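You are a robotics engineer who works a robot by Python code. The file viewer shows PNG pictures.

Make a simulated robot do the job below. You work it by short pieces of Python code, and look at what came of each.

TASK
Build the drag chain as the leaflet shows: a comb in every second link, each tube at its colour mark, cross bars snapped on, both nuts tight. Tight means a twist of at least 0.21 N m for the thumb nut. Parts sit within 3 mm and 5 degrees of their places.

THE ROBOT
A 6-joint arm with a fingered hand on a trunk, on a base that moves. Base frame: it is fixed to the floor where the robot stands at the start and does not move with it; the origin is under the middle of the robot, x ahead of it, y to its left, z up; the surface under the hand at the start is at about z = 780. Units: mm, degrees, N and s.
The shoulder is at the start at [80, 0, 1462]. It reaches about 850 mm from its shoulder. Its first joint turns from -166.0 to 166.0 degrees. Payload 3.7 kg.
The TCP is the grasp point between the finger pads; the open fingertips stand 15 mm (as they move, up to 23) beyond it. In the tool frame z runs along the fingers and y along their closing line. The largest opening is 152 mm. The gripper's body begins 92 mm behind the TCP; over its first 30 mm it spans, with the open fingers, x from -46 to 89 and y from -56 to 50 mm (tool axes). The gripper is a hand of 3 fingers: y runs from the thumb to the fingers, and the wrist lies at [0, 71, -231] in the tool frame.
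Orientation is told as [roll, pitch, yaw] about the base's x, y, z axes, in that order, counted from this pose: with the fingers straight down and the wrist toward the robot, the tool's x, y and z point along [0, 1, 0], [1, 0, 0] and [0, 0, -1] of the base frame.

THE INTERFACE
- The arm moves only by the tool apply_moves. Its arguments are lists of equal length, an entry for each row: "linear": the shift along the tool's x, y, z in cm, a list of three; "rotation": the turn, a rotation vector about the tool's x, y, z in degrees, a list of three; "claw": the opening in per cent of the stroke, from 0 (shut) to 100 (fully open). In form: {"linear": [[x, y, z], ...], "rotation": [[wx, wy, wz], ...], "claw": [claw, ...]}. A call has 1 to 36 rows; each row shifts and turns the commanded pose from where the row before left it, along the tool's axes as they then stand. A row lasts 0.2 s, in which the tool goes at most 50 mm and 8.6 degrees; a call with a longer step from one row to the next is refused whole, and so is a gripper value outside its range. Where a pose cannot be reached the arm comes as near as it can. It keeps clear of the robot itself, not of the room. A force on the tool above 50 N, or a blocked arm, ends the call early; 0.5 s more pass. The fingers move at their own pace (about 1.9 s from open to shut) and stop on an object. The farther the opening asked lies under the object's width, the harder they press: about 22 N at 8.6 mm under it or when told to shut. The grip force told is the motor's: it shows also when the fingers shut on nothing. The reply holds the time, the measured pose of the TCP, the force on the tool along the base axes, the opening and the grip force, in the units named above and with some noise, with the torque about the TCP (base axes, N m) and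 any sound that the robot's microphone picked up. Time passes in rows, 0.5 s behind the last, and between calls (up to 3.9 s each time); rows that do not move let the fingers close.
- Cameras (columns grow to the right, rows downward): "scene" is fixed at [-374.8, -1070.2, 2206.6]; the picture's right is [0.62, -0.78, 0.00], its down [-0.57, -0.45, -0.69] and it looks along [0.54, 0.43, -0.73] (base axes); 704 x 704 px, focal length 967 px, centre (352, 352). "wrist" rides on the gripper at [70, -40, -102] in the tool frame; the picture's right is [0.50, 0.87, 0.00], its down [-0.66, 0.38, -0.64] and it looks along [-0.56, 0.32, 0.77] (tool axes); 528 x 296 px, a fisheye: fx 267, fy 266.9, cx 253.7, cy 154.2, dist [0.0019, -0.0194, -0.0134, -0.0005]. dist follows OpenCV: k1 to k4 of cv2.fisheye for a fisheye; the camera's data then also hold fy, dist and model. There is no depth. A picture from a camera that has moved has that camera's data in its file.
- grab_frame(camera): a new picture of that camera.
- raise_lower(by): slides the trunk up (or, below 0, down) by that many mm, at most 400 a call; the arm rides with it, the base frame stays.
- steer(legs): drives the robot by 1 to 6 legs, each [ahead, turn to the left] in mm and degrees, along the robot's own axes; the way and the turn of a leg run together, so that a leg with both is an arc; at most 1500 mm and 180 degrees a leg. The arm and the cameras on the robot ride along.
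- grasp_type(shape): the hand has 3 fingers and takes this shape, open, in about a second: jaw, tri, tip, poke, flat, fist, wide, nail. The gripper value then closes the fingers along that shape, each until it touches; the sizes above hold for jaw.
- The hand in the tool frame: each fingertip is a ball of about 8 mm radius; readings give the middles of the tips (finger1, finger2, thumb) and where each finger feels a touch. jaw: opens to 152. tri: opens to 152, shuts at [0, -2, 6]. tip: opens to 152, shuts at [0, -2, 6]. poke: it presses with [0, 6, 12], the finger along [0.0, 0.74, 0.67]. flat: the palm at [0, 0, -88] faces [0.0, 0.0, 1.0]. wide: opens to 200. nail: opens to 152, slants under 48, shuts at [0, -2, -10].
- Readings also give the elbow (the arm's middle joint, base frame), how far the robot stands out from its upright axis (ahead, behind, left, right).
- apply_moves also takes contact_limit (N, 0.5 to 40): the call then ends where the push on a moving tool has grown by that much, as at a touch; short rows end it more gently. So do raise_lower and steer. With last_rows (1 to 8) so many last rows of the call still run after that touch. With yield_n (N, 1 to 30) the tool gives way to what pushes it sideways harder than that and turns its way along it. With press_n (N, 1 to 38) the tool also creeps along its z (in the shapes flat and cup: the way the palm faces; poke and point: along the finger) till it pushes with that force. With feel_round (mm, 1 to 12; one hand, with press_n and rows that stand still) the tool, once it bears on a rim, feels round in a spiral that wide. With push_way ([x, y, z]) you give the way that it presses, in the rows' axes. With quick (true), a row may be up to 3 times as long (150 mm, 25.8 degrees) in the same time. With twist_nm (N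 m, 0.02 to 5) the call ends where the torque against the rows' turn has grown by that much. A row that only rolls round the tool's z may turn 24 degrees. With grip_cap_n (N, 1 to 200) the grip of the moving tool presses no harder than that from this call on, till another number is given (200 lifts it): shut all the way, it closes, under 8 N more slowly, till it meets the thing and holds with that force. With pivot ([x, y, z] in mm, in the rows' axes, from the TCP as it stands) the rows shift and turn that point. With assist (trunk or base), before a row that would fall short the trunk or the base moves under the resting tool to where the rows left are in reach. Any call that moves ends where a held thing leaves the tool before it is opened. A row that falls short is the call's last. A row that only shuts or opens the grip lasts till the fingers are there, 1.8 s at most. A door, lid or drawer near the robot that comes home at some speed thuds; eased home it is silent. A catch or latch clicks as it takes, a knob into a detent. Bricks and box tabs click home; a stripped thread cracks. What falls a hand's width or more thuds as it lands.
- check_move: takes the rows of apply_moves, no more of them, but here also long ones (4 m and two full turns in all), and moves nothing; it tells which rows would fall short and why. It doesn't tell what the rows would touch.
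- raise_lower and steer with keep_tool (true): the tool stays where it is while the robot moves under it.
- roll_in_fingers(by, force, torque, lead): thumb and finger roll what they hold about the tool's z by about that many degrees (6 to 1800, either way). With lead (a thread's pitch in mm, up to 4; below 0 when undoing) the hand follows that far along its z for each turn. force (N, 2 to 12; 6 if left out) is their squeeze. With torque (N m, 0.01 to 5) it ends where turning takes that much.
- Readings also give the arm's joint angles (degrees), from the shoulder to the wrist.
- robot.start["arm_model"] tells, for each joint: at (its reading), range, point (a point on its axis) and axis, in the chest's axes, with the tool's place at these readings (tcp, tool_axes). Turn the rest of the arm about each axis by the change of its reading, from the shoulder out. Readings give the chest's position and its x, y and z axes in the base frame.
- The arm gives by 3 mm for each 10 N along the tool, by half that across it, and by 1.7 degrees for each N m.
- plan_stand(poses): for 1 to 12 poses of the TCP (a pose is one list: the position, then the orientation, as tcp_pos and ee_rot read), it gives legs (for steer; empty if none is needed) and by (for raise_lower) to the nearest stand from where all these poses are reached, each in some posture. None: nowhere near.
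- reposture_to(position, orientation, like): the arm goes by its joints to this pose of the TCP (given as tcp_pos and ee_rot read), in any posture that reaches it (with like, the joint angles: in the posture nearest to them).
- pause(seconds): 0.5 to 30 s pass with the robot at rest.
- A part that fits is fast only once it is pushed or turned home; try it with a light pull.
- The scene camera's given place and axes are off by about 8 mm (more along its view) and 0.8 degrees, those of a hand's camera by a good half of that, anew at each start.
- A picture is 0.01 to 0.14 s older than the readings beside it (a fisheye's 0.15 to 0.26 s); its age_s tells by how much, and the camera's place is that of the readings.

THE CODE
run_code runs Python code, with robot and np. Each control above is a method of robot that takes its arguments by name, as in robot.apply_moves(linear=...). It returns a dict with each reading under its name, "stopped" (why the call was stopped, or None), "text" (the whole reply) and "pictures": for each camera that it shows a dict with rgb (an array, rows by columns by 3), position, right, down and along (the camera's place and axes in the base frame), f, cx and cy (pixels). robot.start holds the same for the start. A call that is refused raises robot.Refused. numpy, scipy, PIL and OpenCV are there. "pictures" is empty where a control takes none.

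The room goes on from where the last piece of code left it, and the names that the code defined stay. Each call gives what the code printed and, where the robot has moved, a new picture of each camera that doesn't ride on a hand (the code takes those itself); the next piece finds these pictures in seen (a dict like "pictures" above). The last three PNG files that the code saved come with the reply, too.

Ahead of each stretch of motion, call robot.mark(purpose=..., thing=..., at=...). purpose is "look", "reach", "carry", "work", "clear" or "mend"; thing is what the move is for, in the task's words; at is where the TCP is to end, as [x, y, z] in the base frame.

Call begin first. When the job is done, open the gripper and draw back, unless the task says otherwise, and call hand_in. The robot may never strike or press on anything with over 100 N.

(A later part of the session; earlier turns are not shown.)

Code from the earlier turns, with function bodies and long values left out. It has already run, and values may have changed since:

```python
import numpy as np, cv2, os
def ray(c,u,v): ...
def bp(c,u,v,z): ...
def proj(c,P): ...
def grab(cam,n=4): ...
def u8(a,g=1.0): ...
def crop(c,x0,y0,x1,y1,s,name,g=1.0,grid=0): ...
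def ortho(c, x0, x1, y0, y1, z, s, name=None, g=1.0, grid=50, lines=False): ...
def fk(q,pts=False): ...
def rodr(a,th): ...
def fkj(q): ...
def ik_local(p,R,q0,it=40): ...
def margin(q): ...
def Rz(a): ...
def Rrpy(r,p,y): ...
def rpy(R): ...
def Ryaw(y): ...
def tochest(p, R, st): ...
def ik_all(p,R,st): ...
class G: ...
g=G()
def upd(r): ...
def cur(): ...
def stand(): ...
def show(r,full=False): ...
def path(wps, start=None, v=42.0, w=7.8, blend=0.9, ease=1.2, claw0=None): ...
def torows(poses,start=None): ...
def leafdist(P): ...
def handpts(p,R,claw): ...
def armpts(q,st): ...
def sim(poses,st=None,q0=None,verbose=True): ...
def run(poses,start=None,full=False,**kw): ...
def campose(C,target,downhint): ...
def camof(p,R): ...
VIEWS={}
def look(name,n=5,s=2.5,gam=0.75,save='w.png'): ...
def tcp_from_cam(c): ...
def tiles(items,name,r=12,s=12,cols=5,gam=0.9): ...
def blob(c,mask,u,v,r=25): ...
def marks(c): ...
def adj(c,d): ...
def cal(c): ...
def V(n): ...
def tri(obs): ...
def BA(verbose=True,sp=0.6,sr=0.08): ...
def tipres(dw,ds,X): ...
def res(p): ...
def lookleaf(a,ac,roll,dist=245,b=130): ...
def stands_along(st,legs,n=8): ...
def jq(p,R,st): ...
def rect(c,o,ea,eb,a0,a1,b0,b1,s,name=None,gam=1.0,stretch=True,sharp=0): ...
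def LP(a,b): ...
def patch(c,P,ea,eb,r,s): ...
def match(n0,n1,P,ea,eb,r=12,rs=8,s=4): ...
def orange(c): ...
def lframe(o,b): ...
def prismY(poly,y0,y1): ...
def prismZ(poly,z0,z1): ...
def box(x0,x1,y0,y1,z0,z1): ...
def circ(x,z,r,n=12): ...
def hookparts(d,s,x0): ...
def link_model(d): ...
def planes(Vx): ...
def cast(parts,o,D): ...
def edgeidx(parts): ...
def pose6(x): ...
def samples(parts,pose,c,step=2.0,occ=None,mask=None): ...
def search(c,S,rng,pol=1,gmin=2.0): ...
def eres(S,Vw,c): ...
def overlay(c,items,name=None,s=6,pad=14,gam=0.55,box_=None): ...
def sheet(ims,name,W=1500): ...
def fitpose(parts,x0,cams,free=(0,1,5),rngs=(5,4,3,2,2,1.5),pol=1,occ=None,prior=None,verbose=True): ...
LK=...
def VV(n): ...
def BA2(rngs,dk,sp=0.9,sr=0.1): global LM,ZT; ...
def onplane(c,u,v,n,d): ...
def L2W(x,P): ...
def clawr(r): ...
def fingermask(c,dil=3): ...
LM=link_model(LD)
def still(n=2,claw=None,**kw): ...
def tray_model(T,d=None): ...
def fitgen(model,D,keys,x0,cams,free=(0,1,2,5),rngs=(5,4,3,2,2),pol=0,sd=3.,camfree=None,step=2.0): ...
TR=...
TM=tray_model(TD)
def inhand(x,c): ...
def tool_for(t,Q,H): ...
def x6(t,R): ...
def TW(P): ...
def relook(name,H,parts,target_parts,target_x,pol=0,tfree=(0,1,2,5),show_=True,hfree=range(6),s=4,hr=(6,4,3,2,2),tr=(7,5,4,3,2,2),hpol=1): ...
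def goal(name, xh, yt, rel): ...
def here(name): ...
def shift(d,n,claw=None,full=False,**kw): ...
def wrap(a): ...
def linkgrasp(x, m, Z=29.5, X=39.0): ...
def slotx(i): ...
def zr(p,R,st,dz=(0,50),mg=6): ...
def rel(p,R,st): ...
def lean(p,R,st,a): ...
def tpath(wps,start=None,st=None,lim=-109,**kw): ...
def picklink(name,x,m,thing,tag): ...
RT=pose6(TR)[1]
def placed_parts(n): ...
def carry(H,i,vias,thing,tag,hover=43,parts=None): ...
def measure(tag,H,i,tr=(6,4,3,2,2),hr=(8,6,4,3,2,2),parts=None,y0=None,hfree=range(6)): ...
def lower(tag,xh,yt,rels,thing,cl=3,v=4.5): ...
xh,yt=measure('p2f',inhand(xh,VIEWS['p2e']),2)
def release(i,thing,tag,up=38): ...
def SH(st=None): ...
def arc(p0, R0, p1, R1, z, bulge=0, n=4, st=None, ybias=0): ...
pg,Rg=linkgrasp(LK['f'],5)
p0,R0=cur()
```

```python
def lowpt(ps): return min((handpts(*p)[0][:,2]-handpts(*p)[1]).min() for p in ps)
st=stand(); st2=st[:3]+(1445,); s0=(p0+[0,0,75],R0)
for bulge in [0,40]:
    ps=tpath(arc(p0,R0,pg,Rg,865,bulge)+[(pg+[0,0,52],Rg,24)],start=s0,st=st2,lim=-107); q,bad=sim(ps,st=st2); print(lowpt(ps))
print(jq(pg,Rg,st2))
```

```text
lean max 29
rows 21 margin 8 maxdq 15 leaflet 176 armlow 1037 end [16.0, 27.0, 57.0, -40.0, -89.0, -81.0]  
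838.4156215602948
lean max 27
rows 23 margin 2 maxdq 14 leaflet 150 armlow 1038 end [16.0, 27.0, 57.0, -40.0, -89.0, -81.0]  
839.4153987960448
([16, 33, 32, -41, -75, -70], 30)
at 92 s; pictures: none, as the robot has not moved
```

```python
robot.mark(purpose='reach',thing='third link',at=pg.round(1).tolist())
show(robot.raise_lower(by=75)); p0,R0=cur()
ps=tpath(arc(p0,R0,pg,Rg,865,0)+[(pg+[0,0,52],Rg,24)],lim=-107); q,bad=sim(ps); print(lowpt(ps)); print(robot.check_move(**torows(ps))['text'])
assert not bad
run(ps); look('f1')
xf=fitpose(LM,LK['f'],[VV('f1')],free=(0,1,2,5),rngs=(8,6,4,3,2,2)); overlay(VV('f1'),[(LM,pose6(xf))],'b.png',s=4); print(LK['f'])
```

```text
STOP: None time_s 93.0 | tcp_pos [456.7, 20.8, 922.7] | ee_rot [2.0, -5.3, -71.4] | force [0.1, -0.7, 0.3] | ft_torque [-0.02, -0.01, 0.02] | opening 35.6 | grasp_force 0.1 | fingertips [[23.1, 12.6, 6.9], [-21.7, 12.7, 6.2], [-0.4, -25.9, 6.8]] | joint angles [-85.2, 2.1, 0.0, 107.2, 31.0, -92.5, 117.7] | chest position [177.7, -173.4, 1444.7]
lean max 29
rows 21 margin 8 maxdq 15 leaflet 176 armlow 1037 end [16.0, 27.0, 57.0, -40.0, -89.0, -81.0]  
838.4132311269575
every row is in reach
fingertips at the last pose, as now bent (base frame): [[391.0, -614.0, 858.0], [409.0, -655.0, 858.0], [364.0, -650.0, 858.0]]
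STOP: None time_s 97.6 | tcp_pos [386.5, -639.8, 864.5] | ee_rot [-0.1, 0.1, 23.6] | force [0.2, -0.8, -0.8] | ft_torque [0.01, 0.01, 0.01] | opening 35.8 | grasp_force 0.1 | fingertips [[23.1, 12.6, 6.9], [-23.5, 12.6, 6.3], [-0.4, -25.9, 6.8]] | joint angles [16.3, 26.2, 0.0, 58.5, -39.8, -89.6, -81.9] | chest position [177.8, -173.6, 1444.7]
   > joints allow a turn about the tool's z of: [60.0, -80.0]
fit [352.91, -608.75, 780.35, 0.0, 0.0, -6.11] n 642 med 0.34 in 0.77
[ 353.3 -606.6  778.     0.     0.    -6.1]
at 98 s; pictures: scene, w.png, b.png
```

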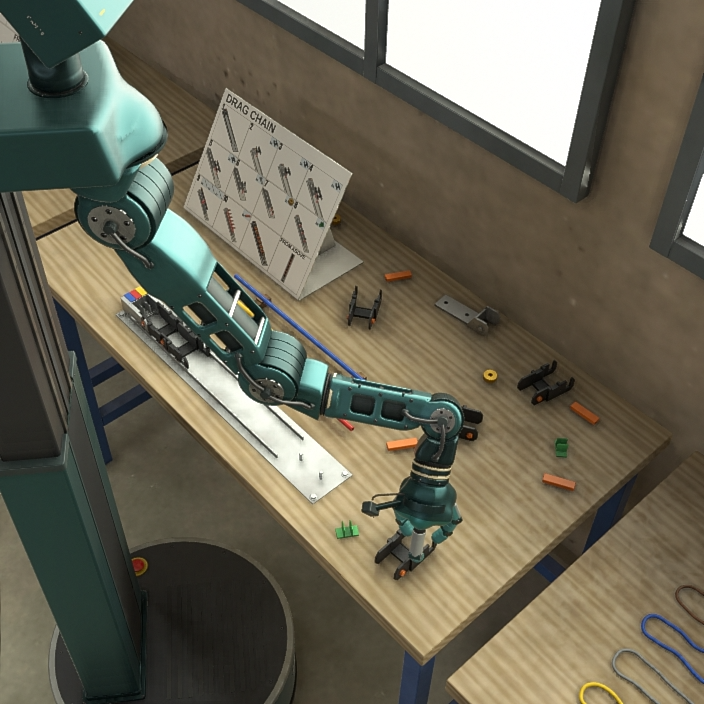

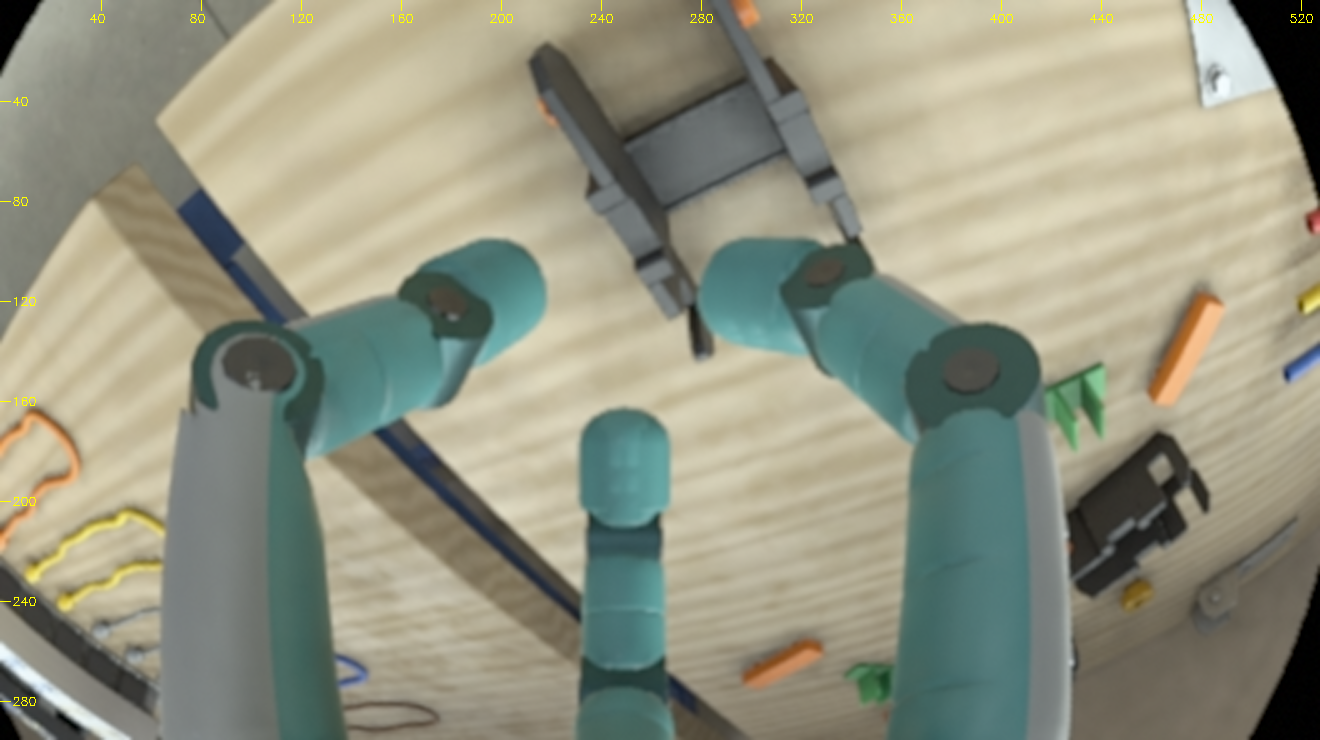

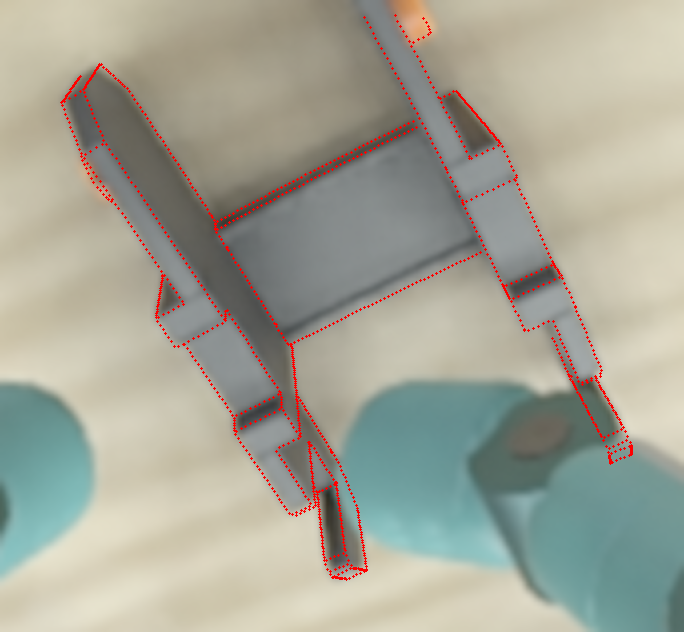

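```python
linkgrasp.__defaults__=(28.5,38.)
Hl=picklink('f1',xf,5,'third link','f2')
def heldlow(ps,H,parts):
    Vx=np.vstack(parts)@H[1].T+H[0]; return [round(float((p+Vx@R.T)[:,2].min())) for p,R,c in ps]
def plancarry(H,i,hover=42,z=880,bulge=0,ybias=0,parts=None,st=None,start=None,up=48,n=4):
    ph,Rh=tool_for(TW([70*(i-1)+0.5,0,hover]),RT,H); p0,R0=start or cur()
    ps=tpath([(p0+[0,0,up],R0)]+arc(p0,R0,ph,Rh,z,bulge,ybias=ybias,st=st,n=n)+[(ph+[0,0,10],Rh),(ph,Rh)],lim=-107,st=st,start=start); q,bad=sim(ps,st=st)
    print(heldlow(ps,H,parts or LM)); return ps,bad
ps,bad=plancarry(Hl,3,bulge=20)
```

```text
rows 5 margin 26 maxdq 8 leaflet 572 armlow 1040 end [16.0, 33.0, 33.0, -41.0, -75.0, -70.0]  
STOP: None time_s 99.1 | tcp_pos [387.8, -641.4, 807.9] | ee_rot [-0.2, 0.2, 24.1] | force [0.0, -0.2, 0.6] | ft_torque [0.0, -0.01, -0.02] | opening 36.0 | grasp_force 0.0 | fingertips [[23.1, 12.6, 6.9], [-23.5, 12.6, 6.3], [-0.4, -25.9, 6.8]] | joint angles [16.3, 33.2, 0.0, 32.4, -41.6, -74.8, -69.7] | chest position [177.5, -173.3, 1444.7]
   > joints allow a turn about the tool's z of: [10.0, -80.0]
STOP: None time_s 100.8 | tcp_pos [387.9, -641.5, 808.0] | ee_rot [-0.1, 0.2, 24.1] | force [0.0, -0.4, -0.3] | ft_torque [0.03, 0.0, 0.0] | opening 7.6 | grasp_force 22.6 | fingertips [[14.1, 7.4, 6.2], [-6.0, 2.9, 4.2], [0.5, -7.3, 4.1]] | joint angles [16.3, 33.2, 0.0, 32.4, -41.6, -74.9, -69.7] | chest position [177.6, -173.5, 1444.7]
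   > mean force: [0.13, 0.07, 0.19]
   > touch: [[9.4, 6.5, 5.7], [-2.8, 1.3, 4.6], [0.4, -3.6, 3.9]]
   > joints allow a turn about the tool's z of: [10.0, -80.0]
fit [351.83, -606.35, 780.17, -1.4, 0.34, -5.49] n 710 med 0.29 in 0.74
in hand [ 45.6 -18.1  27.7]
lean max 33
rows 21 margin 7 maxdq 14 leaflet 223 armlow 1034 end [-71.0, -7.0, 100.0, 39.0, -88.0, 97.0]  
[795, 825, 830, 828, 827, 827, 829, 832, 834, 835, 838, 841, 845, 849, 853, 855, 851, 846, 840, 830, 825]
at 101 s; pictures: scene, a.png
```

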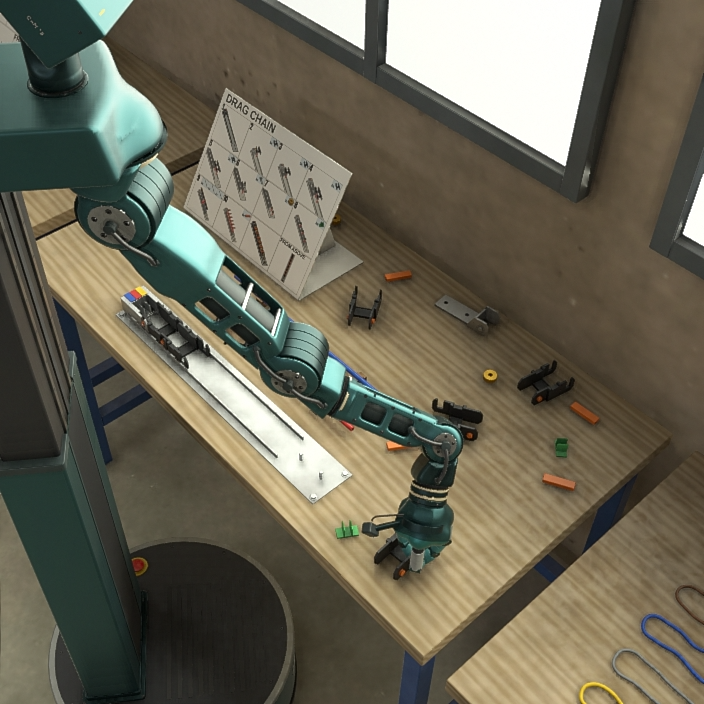

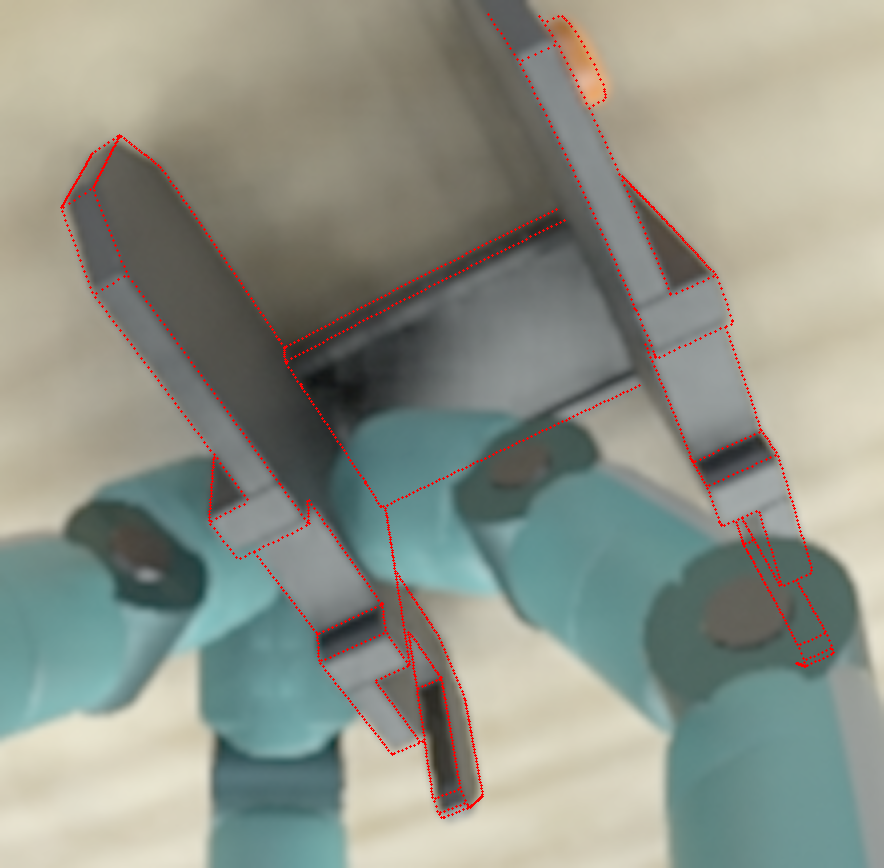

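```python
def docarry(ps,H,i,thing,tag,parts=None):
    robot.mark(purpose='carry',thing=thing,at=(ps[-1][0]-[0,0,42]).round(1).tolist())
    run(ps+[ps[-1]]); look(tag,save=None); return measure(tag,H,i,parts=parts)
xh,yt=docarry(ps,Hl,3,'third link','p3a')
```

```text
STOP: None time_s 105.5 | tcp_pos [447.2, -47.8, 851.3] | ee_rot [1.1, -1.1, -70.1] | force [-0.8, 0.2, -0.1] | ft_torque [0.0, 0.05, -0.02] | opening 7.6 | grasp_force 21.6 | fingertips [[14.1, 7.4, 6.2], [-4.4, 2.1, 4.9], [-0.7, -5.9, 4.8]] | joint angles [-71.4, -6.7, 0.0, 100.4, 38.4, -87.5, 97.2] | chest position [177.9, -173.5, 1444.7]
   > touch: [[10.2, 6.0, 5.9], -, -]
   > joints allow a turn about the tool's z of: [60.0, -40.0]
fit [484.44, -14.41, 823.77, -1.37, -0.2, -99.35] n 673 med 0.38 in 0.73
fit [495.67, 54.84, 782.52, 0.0, 0.0, -99.16] n 149 med 0.17 in 0.88
prev link vs nominal [-1.25, 0.2, 0.02]
HELD vs slot [0.16, -0.06, 41.25, -1.37, -0.2, 0.05]
at 106 s; pictures: scene, a.png
```

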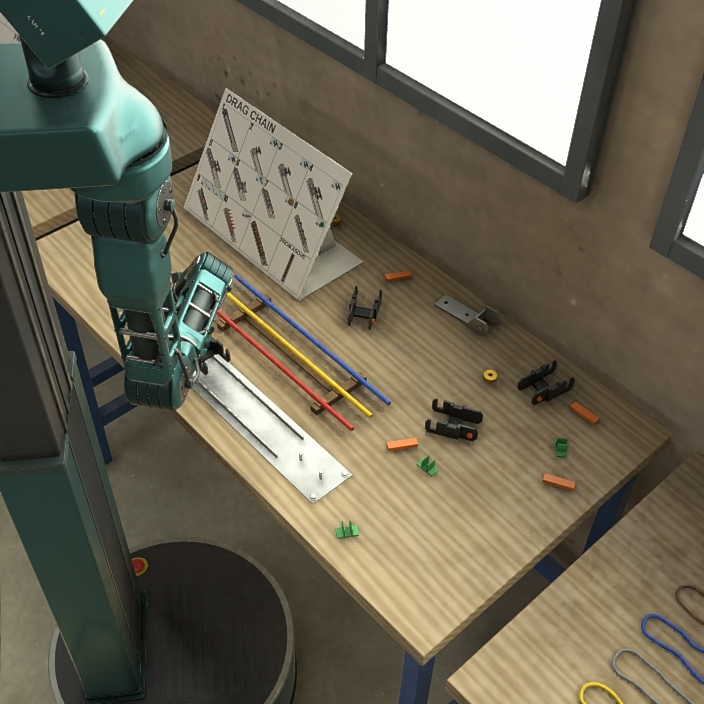

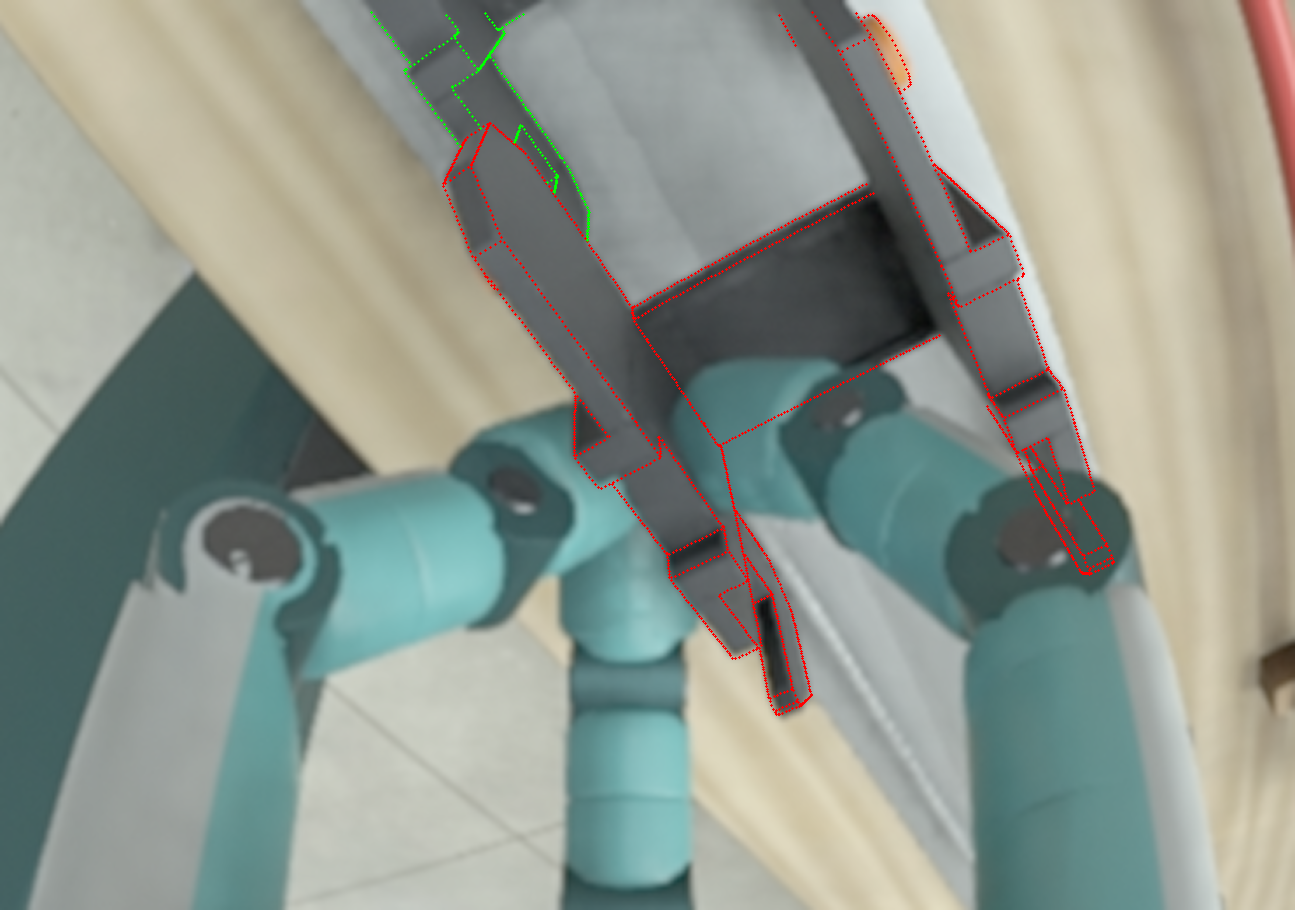

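```python
lower('p3a',xh,yt,[[0,0,31,-1.3,0,0],[0,0,14,-0.6,0,0]],'third link'); look('p3b',save=None)
xh,yt=measure('p3b',inhand(xh,VIEWS['p3a']),3)
```

```text
rows 8 margin 28 maxdq 1 leaflet 273 armlow 1026 end [-72.0, -7.0, 94.0, 38.0, -82.0, 93.0]  
STOP: None time_s 107.5 | tcp_pos [446.3, -47.7, 822.8] | ee_rot [1.8, -1.5, -69.8] | force [-0.5, -0.6, -0.2] | ft_torque [0.02, 0.01, 0.01] | opening 7.6 | grasp_force 22.4 | fingertips [[14.1, 7.4, 6.2], [-4.4, 2.1, 4.9], [-0.7, -5.9, 4.8]] | joint angles [-71.3, -6.6, 0.0, 94.1, 38.5, -82.3, 92.8] | chest position [177.7, -173.4, 1444.7]
   > touch: [[10.3, 6.1, 5.8], -, -]
   > joints allow a turn about the tool's z of: [60.0, -60.0]
fit [483.19, -15.98, 796.66, -1.1, 0.32, -99.01] n 692 med 0.35 in 0.76
fit [494.06, 53.91, 781.99, 0.0, 0.0, -98.91] n 171 med 0.23 in 0.89
prev link vs nominal [-0.07, -1.23, -0.51]
HELD vs slot [0.73, 0.09, 14.67, -1.1, 0.32, 0.39]
at 108 s; pictures: scene, a.png
```

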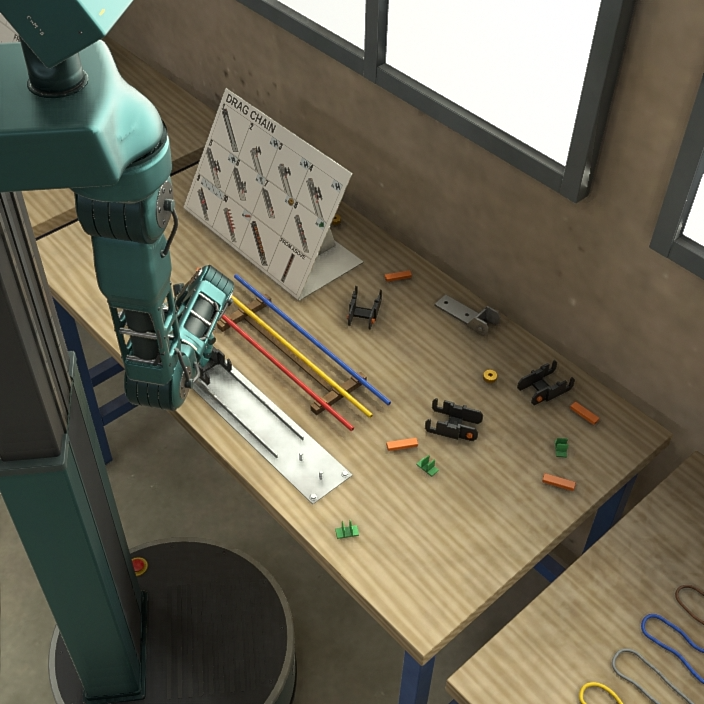

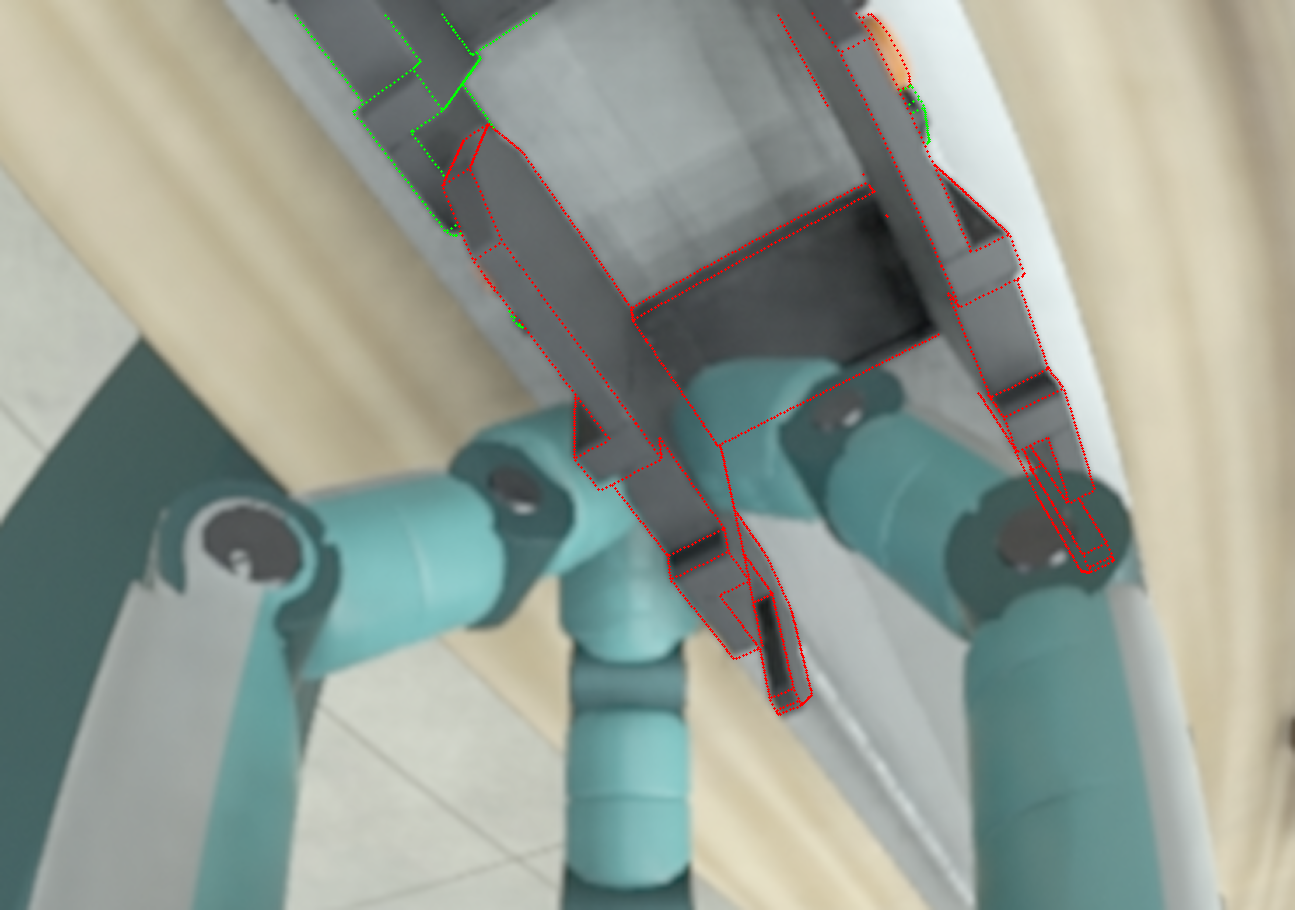

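```python
lower('p3b',xh,yt,[[0.2,0,11,-0.8,0,0.2],[0.2,0,-3,-0.5,0,0.2]],'third link',cl=6,v=3.5); look('p3c',save=None)
xh,yt=measure('p3c',inhand(xh,VIEWS['p3b']),3)
if g.rel[2]<3.5: x=release(3,'third link','p3z')
```

```text
rows 7 margin 33 maxdq 1 leaflet 270 armlow 1015 end [-72.0, -6.0, 90.0, 38.0, -79.0, 91.0]  
STOP: stopped in row 7: the force on the tool changed by as much as was asked; the commanded pose now lies on the row's line, as far along as the tool got time_s 109.6 | tcp_pos [446.3, -47.4, 809.4] | ee_rot [2.4, -1.6, -70.4] | force [0.0, -0.6, 0.6] | ft_torque [0.03, 0.01, 0.0] | opening 7.6 | grasp_force 22.1 | fingertips [[14.1, 7.4, 6.2], [-4.4, 2.1, 4.9], [-0.7, -5.9, 4.8]] | joint angles [-71.9, -6.5, 0.0, 91.0, 38.4, -78.8, 91.4] | chest position [177.5, -173.5, 1444.7]
   > touch: [[10.4, 6.0, 5.8], -, -]
   > joints allow a turn about the tool's z of: [60.0, -70.0]
   > stopped in row 7: the force on the tool changed by as much as was asked; the commanded pose now lies on the row's line, as far along as the tool got
fit [484.63, -15.92, 782.6, -0.23, 0.5, -99.47] n 690 med 0.31 in 0.73
fit [494.97, 53.69, 782.13, 0.0, 0.0, -98.94] n 322 med 0.42 in 0.73
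prev link vs nominal [-0.0, -0.31, -0.37]
HELD vs slot [0.36, 0.6, 0.47, -0.23, 0.5, -0.07]
STOP: None time_s 110.7 | tcp_pos [447.8, -46.3, 809.4] | ee_rot [2.3, -1.6, -70.4] | force [0.5, 0.3, -0.9] | ft_torque [0.0, 0.0, -0.02] | opening 35.8 | grasp_force 0.1 | fingertips [[23.9, 12.9, 5.7], [-23.6, 13.0, 5.7], [-0.5, -26.0, 6.2]] | joint angles [-71.9, -6.3, 0.0, 90.8, 38.4, -78.8, 91.5] | chest position [177.6, -173.4, 1444.7]
   > mean force: [-0.26, -0.14, 0.53]
   > joints allow a turn about the tool's z of: [60.0, -70.0]
STOP: None time_s 111.8 | tcp_pos [446.4, -48.9, 847.2] | ee_rot [2.4, -1.7, -70.4] | force [0.7, -0.4, -0.1] | ft_torque [-0.03, 0.01, 0.01] | opening 35.3 | grasp_force 0.0 | fingertips [[23.9, 12.9, 5.7], [-23.6, 13.0, 5.7], [-0.5, -26.0, 6.2]] | joint angles [-71.8, -7.6, 0.0, 100.2, 37.7, -85.3, 96.4] | chest position [177.7, -173.4, 1444.7]
   > joints allow a turn about the tool's z of: [60.0, -50.0]
fit [484.64, -13.71, 786.4, -0.38, 0.4, -98.92] n 681 med 0.30 in 0.75
link 3 vs nominal [-1.82, 0.52, 3.9, -0.38, 0.4, 0.48]
at 112 s; pictures: scene, a.png
```

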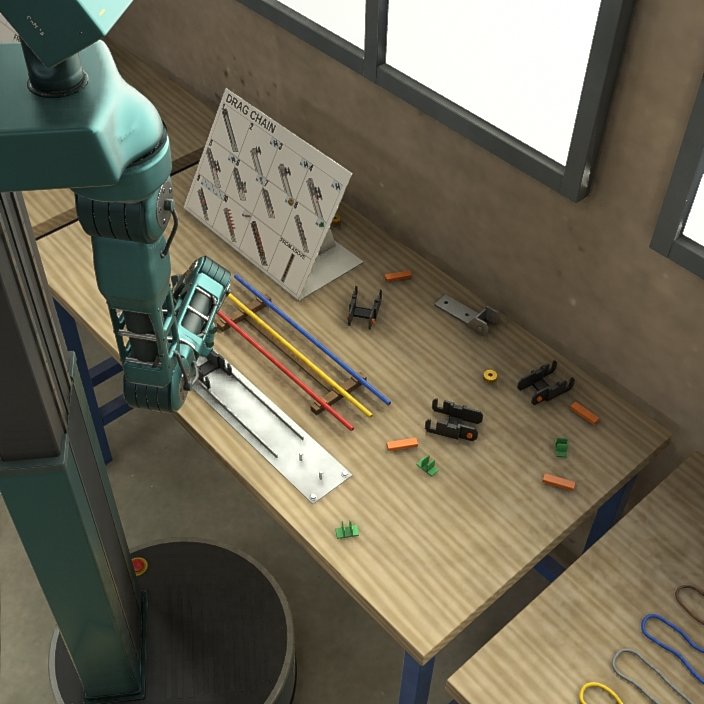

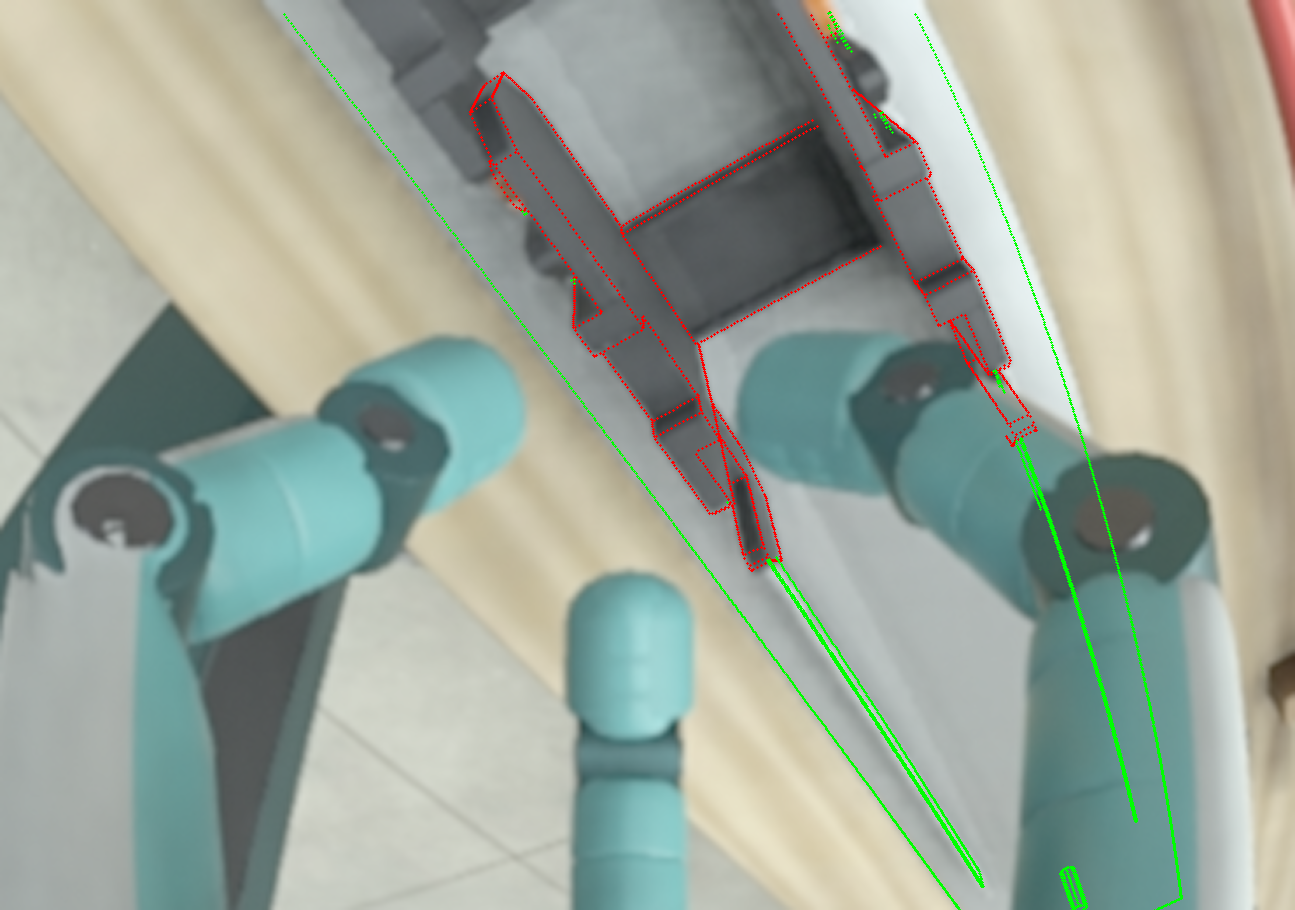

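```python
c=VV('p3z'); t,Q=pose6(x); held=[v@Q.T+t for v in LM]
y=fitpose(LM,x6(t-Q@[70,0,0],RT),[c],free=(0,1,2),rngs=(4,3,2,2),occ=held); print('link3 vs link2',RT.T@(t-y[:3]))
def linkgrasp(x,m,Z=28.5,X=38.,flip=False):
    side=(1 if m%2==0 else -1)*(-1 if flip else 1)
    return L2W(x,[X,side*(20.1 if flip else 28.7),Z]),Ryaw(x[5]+90+60*m)
mk=fingermask(VIEWS['p3a']); ims=[]
def render(c,items,bg):
    im=bg.copy(); vv,uu=np.mgrid[0:296:2,0:528:2]
    x=(uu-c['cx'])/c['f']; y=(vv-c['cy'])/c['fy']; td=np.hypot(x,y); th=td*(1+0.02*td**4); s=np.sin(th)/np.maximum(td,1e-9)
    D=(np.stack([x*s,y*s,np.cos(th)],-1).reshape(-1,3))@np.array([c['right'],c['down'],c['along']])
    best=np.full(len(D),np.inf); out=np.full((len(D),3),200.)
    for parts,col in items:
        T,N,_=cast(parts,c['position'],D); h=T<best; best[h]=T[h]; out[h]=np.array(col)*(0.55+0.35*N[h,2:3]+0.15*N[h,0:1])
    return cv2.resize(out.reshape(148,264,3),(528,296))
def W(parts,x): t,Q=pose6(x); return [v@Q.T+t for v in parts]
for m,fl in [(2,False),(2,True),(3,False),(3,True),(4,False),(4,True)]:
    x0=slotx(4)+[0,0,42,0,0,0]; p,R=linkgrasp(x0,m,flip=fl); c=cal(camof(p,R))
    im=render(c,[(W(LM,x0),(255,80,80)),(W(LM,slotx(3)),(80,255,80)),(W(LM,slotx(2)),(80,120,255))],np.zeros(1)); im[mk]=30
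    im=np.ascontiguousarray(u8(im)); cv2.putText(im,'m%d %s'%(m,fl),(5,20),0,0.7,(0,0,0),2); ims.append(im)
sheet(ims,'a.png',W=1100)
```

```text
fit [496.64, 54.99, 786.87, 0.0, 0.0, -99.4] n 221 med 0.33 in 0.79
link3 vs link2 [69.7 -0.6 -0.5]
at 112 s; pictures: a.png
```

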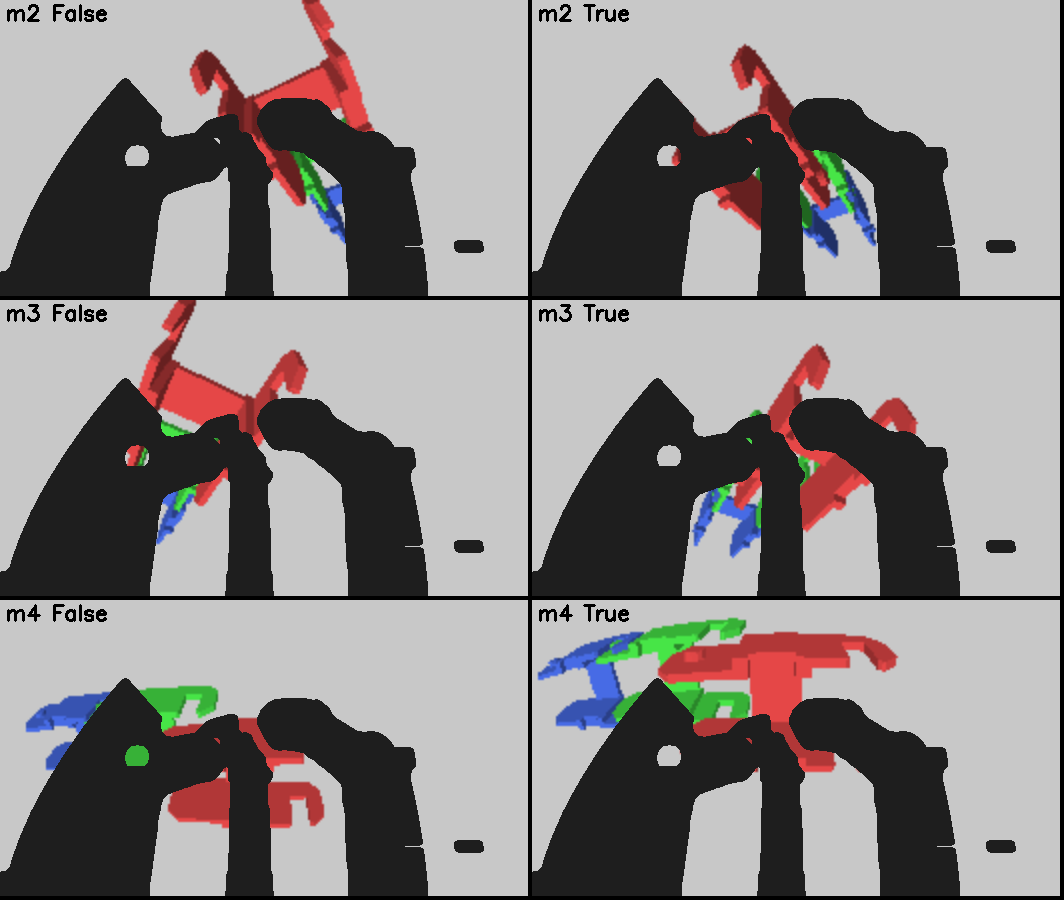

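```python
pg,Rg=linkgrasp(LK['a'],2); p0,R0=cur(); print(pg,rpy(Rg),zr(pg,Rg,stand()))
ps=tpath([(p0+[25,-5,25],Ryaw(-76)),(pg+[0,0,52+115],Rg,24)],lim=-107); q,bad=sim(ps); assert not bad
robot.mark(purpose='reach',thing='fourth link',at=pg.round(1).tolist())
run(ps); look('a0',save=None); show(robot.raise_lower(by=-115)); look('a1')
xa=fitpose(LM,LK['a'],[VV('a1')],free=(0,1,2,5),rngs=(8,6,4,3,2,2)); overlay(VV('a1'),[(LM,pose6(xa))],'b.png',s=4); print(LK['a'])
```

```text
[ 798.9 -165.5  806.5] [   0.     0.  -123.8] (1180, 1330)
rows 11 margin 23 maxdq 10 leaflet 59 armlow 1034 end [-45.0, 44.0, 50.0, 34.0, -72.0, 120.0]  
STOP: None time_s 114.6 | tcp_pos [799.0, -162.9, 974.7] | ee_rot [-0.1, -0.1, -123.7] | force [0.7, 0.3, 0.3] | ft_torque [0.01, -0.01, -0.03] | opening 36.1 | grasp_force 0.0 | fingertips [[23.9, 12.9, 5.7], [-23.6, 13.0, 5.7], [0.4, -27.0, 5.3]] | joint angles [-44.9, 44.1, 0.0, 49.3, 33.9, -71.7, 119.8] | chest position [177.5, -173.2, 1444.7]
   > joints allow a turn about the tool's z of: [40.0, -20.0]
STOP: None time_s 116.5 | tcp_pos [799.0, -161.3, 859.6] | ee_rot [-0.1, 0.0, -123.6] | force [0.5, -0.3, 0.8] | ft_torque [0.02, 0.02, 0.01] | opening 36.1 | grasp_force 0.0 | fingertips [[23.9, 12.9, 5.7], [-23.6, 13.0, 5.7], [0.4, -27.0, 5.3]] | joint angles [-45.0, 44.0, 0.0, 49.7, 33.9, -71.8, 119.9] | chest position [176.7, -173.5, 1330.3]
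fit [776.84, -207.73, 779.74, 0.0, 0.0, 26.09] n 631 med 0.33 in 0.76
[ 777.5 -208.1  778.     0.     0.    26.2]
at 117 s; pictures: scene, w.png, b.png
```

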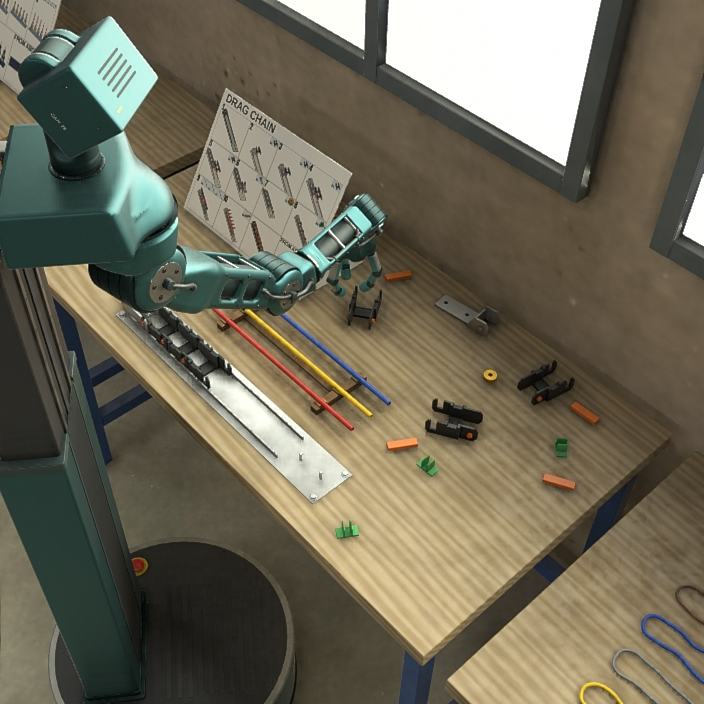

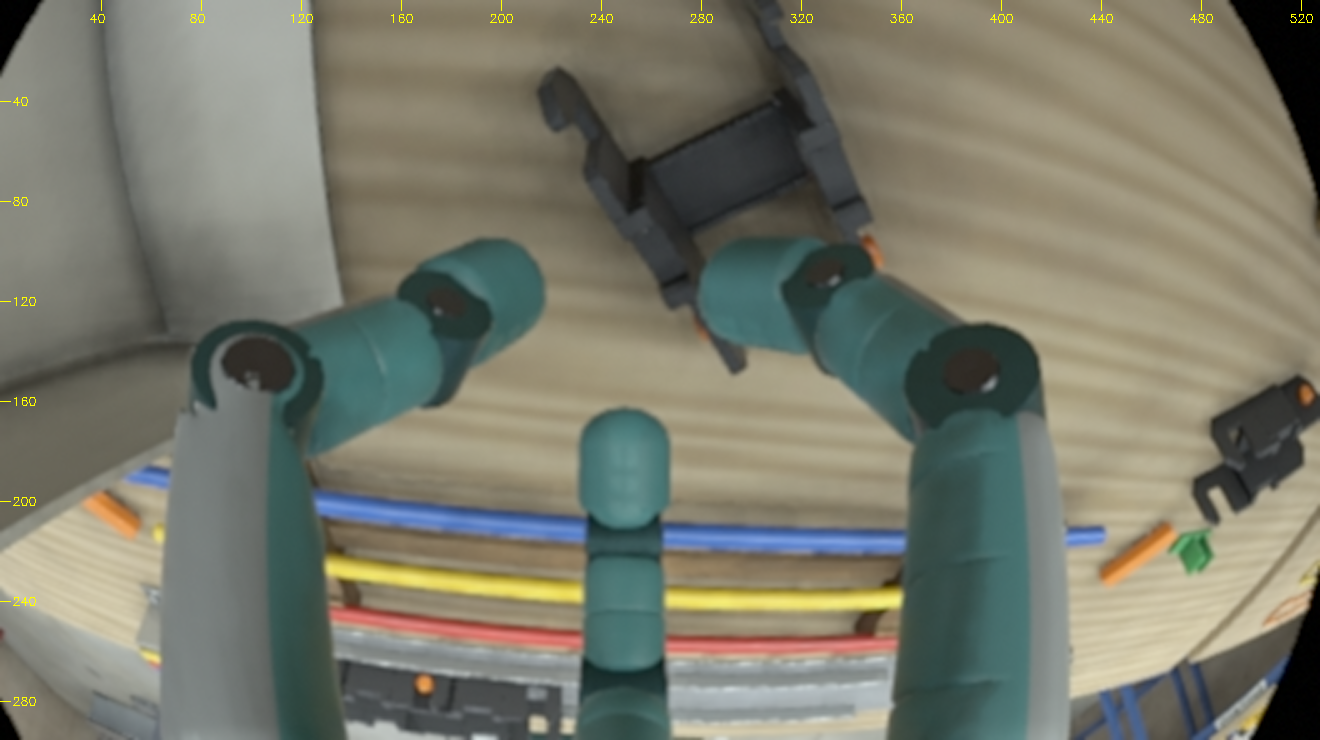

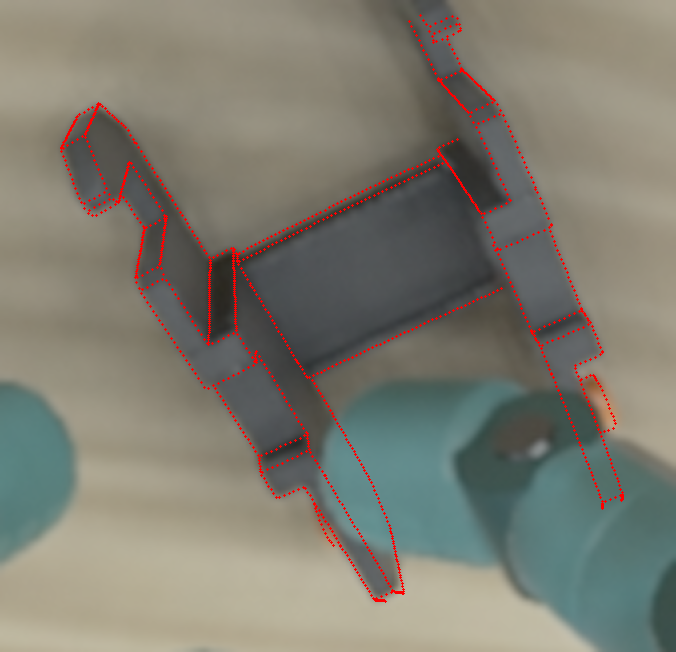

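```python
Hl=picklink('a1',xa,2,'fourth link','a2')
robot.mark(purpose='carry',thing='fourth link',at=TW([248,29,28]).round(1).tolist())
show(robot.raise_lower(by=135))
def plancarry(H,i,hover=42,z=880,bulge=0,ybias=0,parts=None,st=None,start=None,up=48,n=4,lim=-107):
    ph,Rh=tool_for(TW([70*(i-1)+0.5,0,hover]),RT,H); p0,R0=start or cur()
    ps=tpath(([(p0+[0,0,up],R0)] if up else [])+arc(p0,R0,ph,Rh,z,bulge,ybias=ybias,st=st,n=n)+[(ph+[0,0,10],Rh),(ph,Rh)],lim=lim,st=st,start=start); q,bad=sim(ps,st=st)
    print(heldlow(ps,H,parts or LM)); return ps,bad
for b,yb in [(0,0),(-50,0),(-80,0.3)]: ps,bad=plancarry(Hl,4,bulge=b,ybias=yb,up=0)
```

```text
rows 5 margin 29 maxdq 6 leaflet 39 armlow 1022 end [-45.0, 48.0, 31.0, 38.0, -59.0, 110.0]  
STOP: None time_s 118.0 | tcp_pos [797.4, -166.7, 807.0] | ee_rot [-0.2, -0.2, -124.0] | force [-0.3, -0.2, 1.4] | ft_torque [0.01, 0.04, 0.01] | opening 36.1 | grasp_force 0.1 | fingertips [[23.9, 12.9, 5.7], [-23.6, 13.0, 5.7], [0.4, -27.0, 5.3]] | joint angles [-44.7, 47.2, 0.0, 31.4, 37.8, -59.6, 110.5] | chest position [176.7, -173.5, 1330.3]
   > joints allow a turn about the tool's z of: [40.0, 0.0]
STOP: None time_s 119.9 | tcp_pos [797.4, -166.8, 806.5] | ee_rot [-0.2, -0.2, -124.0] | force [0.3, 0.5, -0.1] | ft_torque [0.0, 0.0, 0.0] | opening 8.4 | grasp_force 22.2 | fingertips [[14.5, 7.0, 6.4], [-6.3, 2.4, 5.6], [0.3, -6.9, 4.7]] | joint angles [-44.7, 47.2, 0.0, 31.4, 37.8, -59.5, 110.5] | chest position [177.0, -173.5, 1330.3]
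   > mean force: [-0.07, 0.02, 0.2]
   > touch: [[10.5, 5.6, 6.4], [-2.6, 2.5, 4.6], [0.8, -2.6, 4.5]]
   > joints allow a turn about the tool's z of: [40.0, 0.0]
fit [778.95, -209.69, 780.31, 0.27, 0.65, 25.47] n 798 med 0.37 in 0.75
in hand [ 7.8 47.9 27. ]
STOP: None time_s 122.1 | tcp_pos [796.9, -164.9, 941.3] | ee_rot [-0.3, -0.2, -124.0] | force [-0.3, -0.2, -0.6] | ft_torque [0.0, 0.0, -0.01] | opening 7.9 | grasp_force 21.5 | fingertips [[14.5, 7.0, 6.4], [-6.3, 2.4, 5.6], [0.2, -5.9, 4.0]] | joint angles [-44.7, 47.1, 0.0, 31.5, 37.8, -59.6, 110.5] | chest position [177.8, -172.5, 1464.0]
   > touch: [[10.0, 5.8, 6.2], -, -]
lean max 28
rows 34 margin 7 maxdq 68 leaflet 48 armlow 1050 end [-80.0, -1.0, 90.0, -39.0, -99.0, -79.0] BAD [(2, 'far'), (3, 'far'), (4, 'far'), (5, 'far')]
[909, 899, 889, 879, 869, 860, 854, 852, 852, 852, 852, 852, 852, 851, 849, 847, 845, 843, 841, 840, 838, 838, 837, 837, 834, 832, 829, 827, 826, 826, 828, 830, 826, 824]
lean max 30
rows 34 margin 9 maxdq 11 leaflet 45 armlow 1050 end [-80.0, -1.0, 90.0, -39.0, -99.0, -79.0]  
[909, 899, 889, 880, 870, 860, 854, 852, 853, 853, 853, 853, 852, 851, 849, 847, 844, 842, 840, 839, 838, 837, 836, 836, 834, 831, 828, 826, 825, 826, 828, 829, 826, 824]
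lean max 30
rows 34 margin 9 maxdq 11 leaflet 47 armlow 1050 end [-80.0, -1.0, 90.0, -39.0, -99.0, -79.0]  
[910, 902, 895, 887, 879, 871, 864, 857, 854, 853, 853, 853, 852, 850, 848, 846, 844, 842, 840, 839, 837, 837, 836, 836, 833, 831, 830, 829, 829, 829, 830, 831, 827, 824]
at 122 s; pictures: scene, a.png
```

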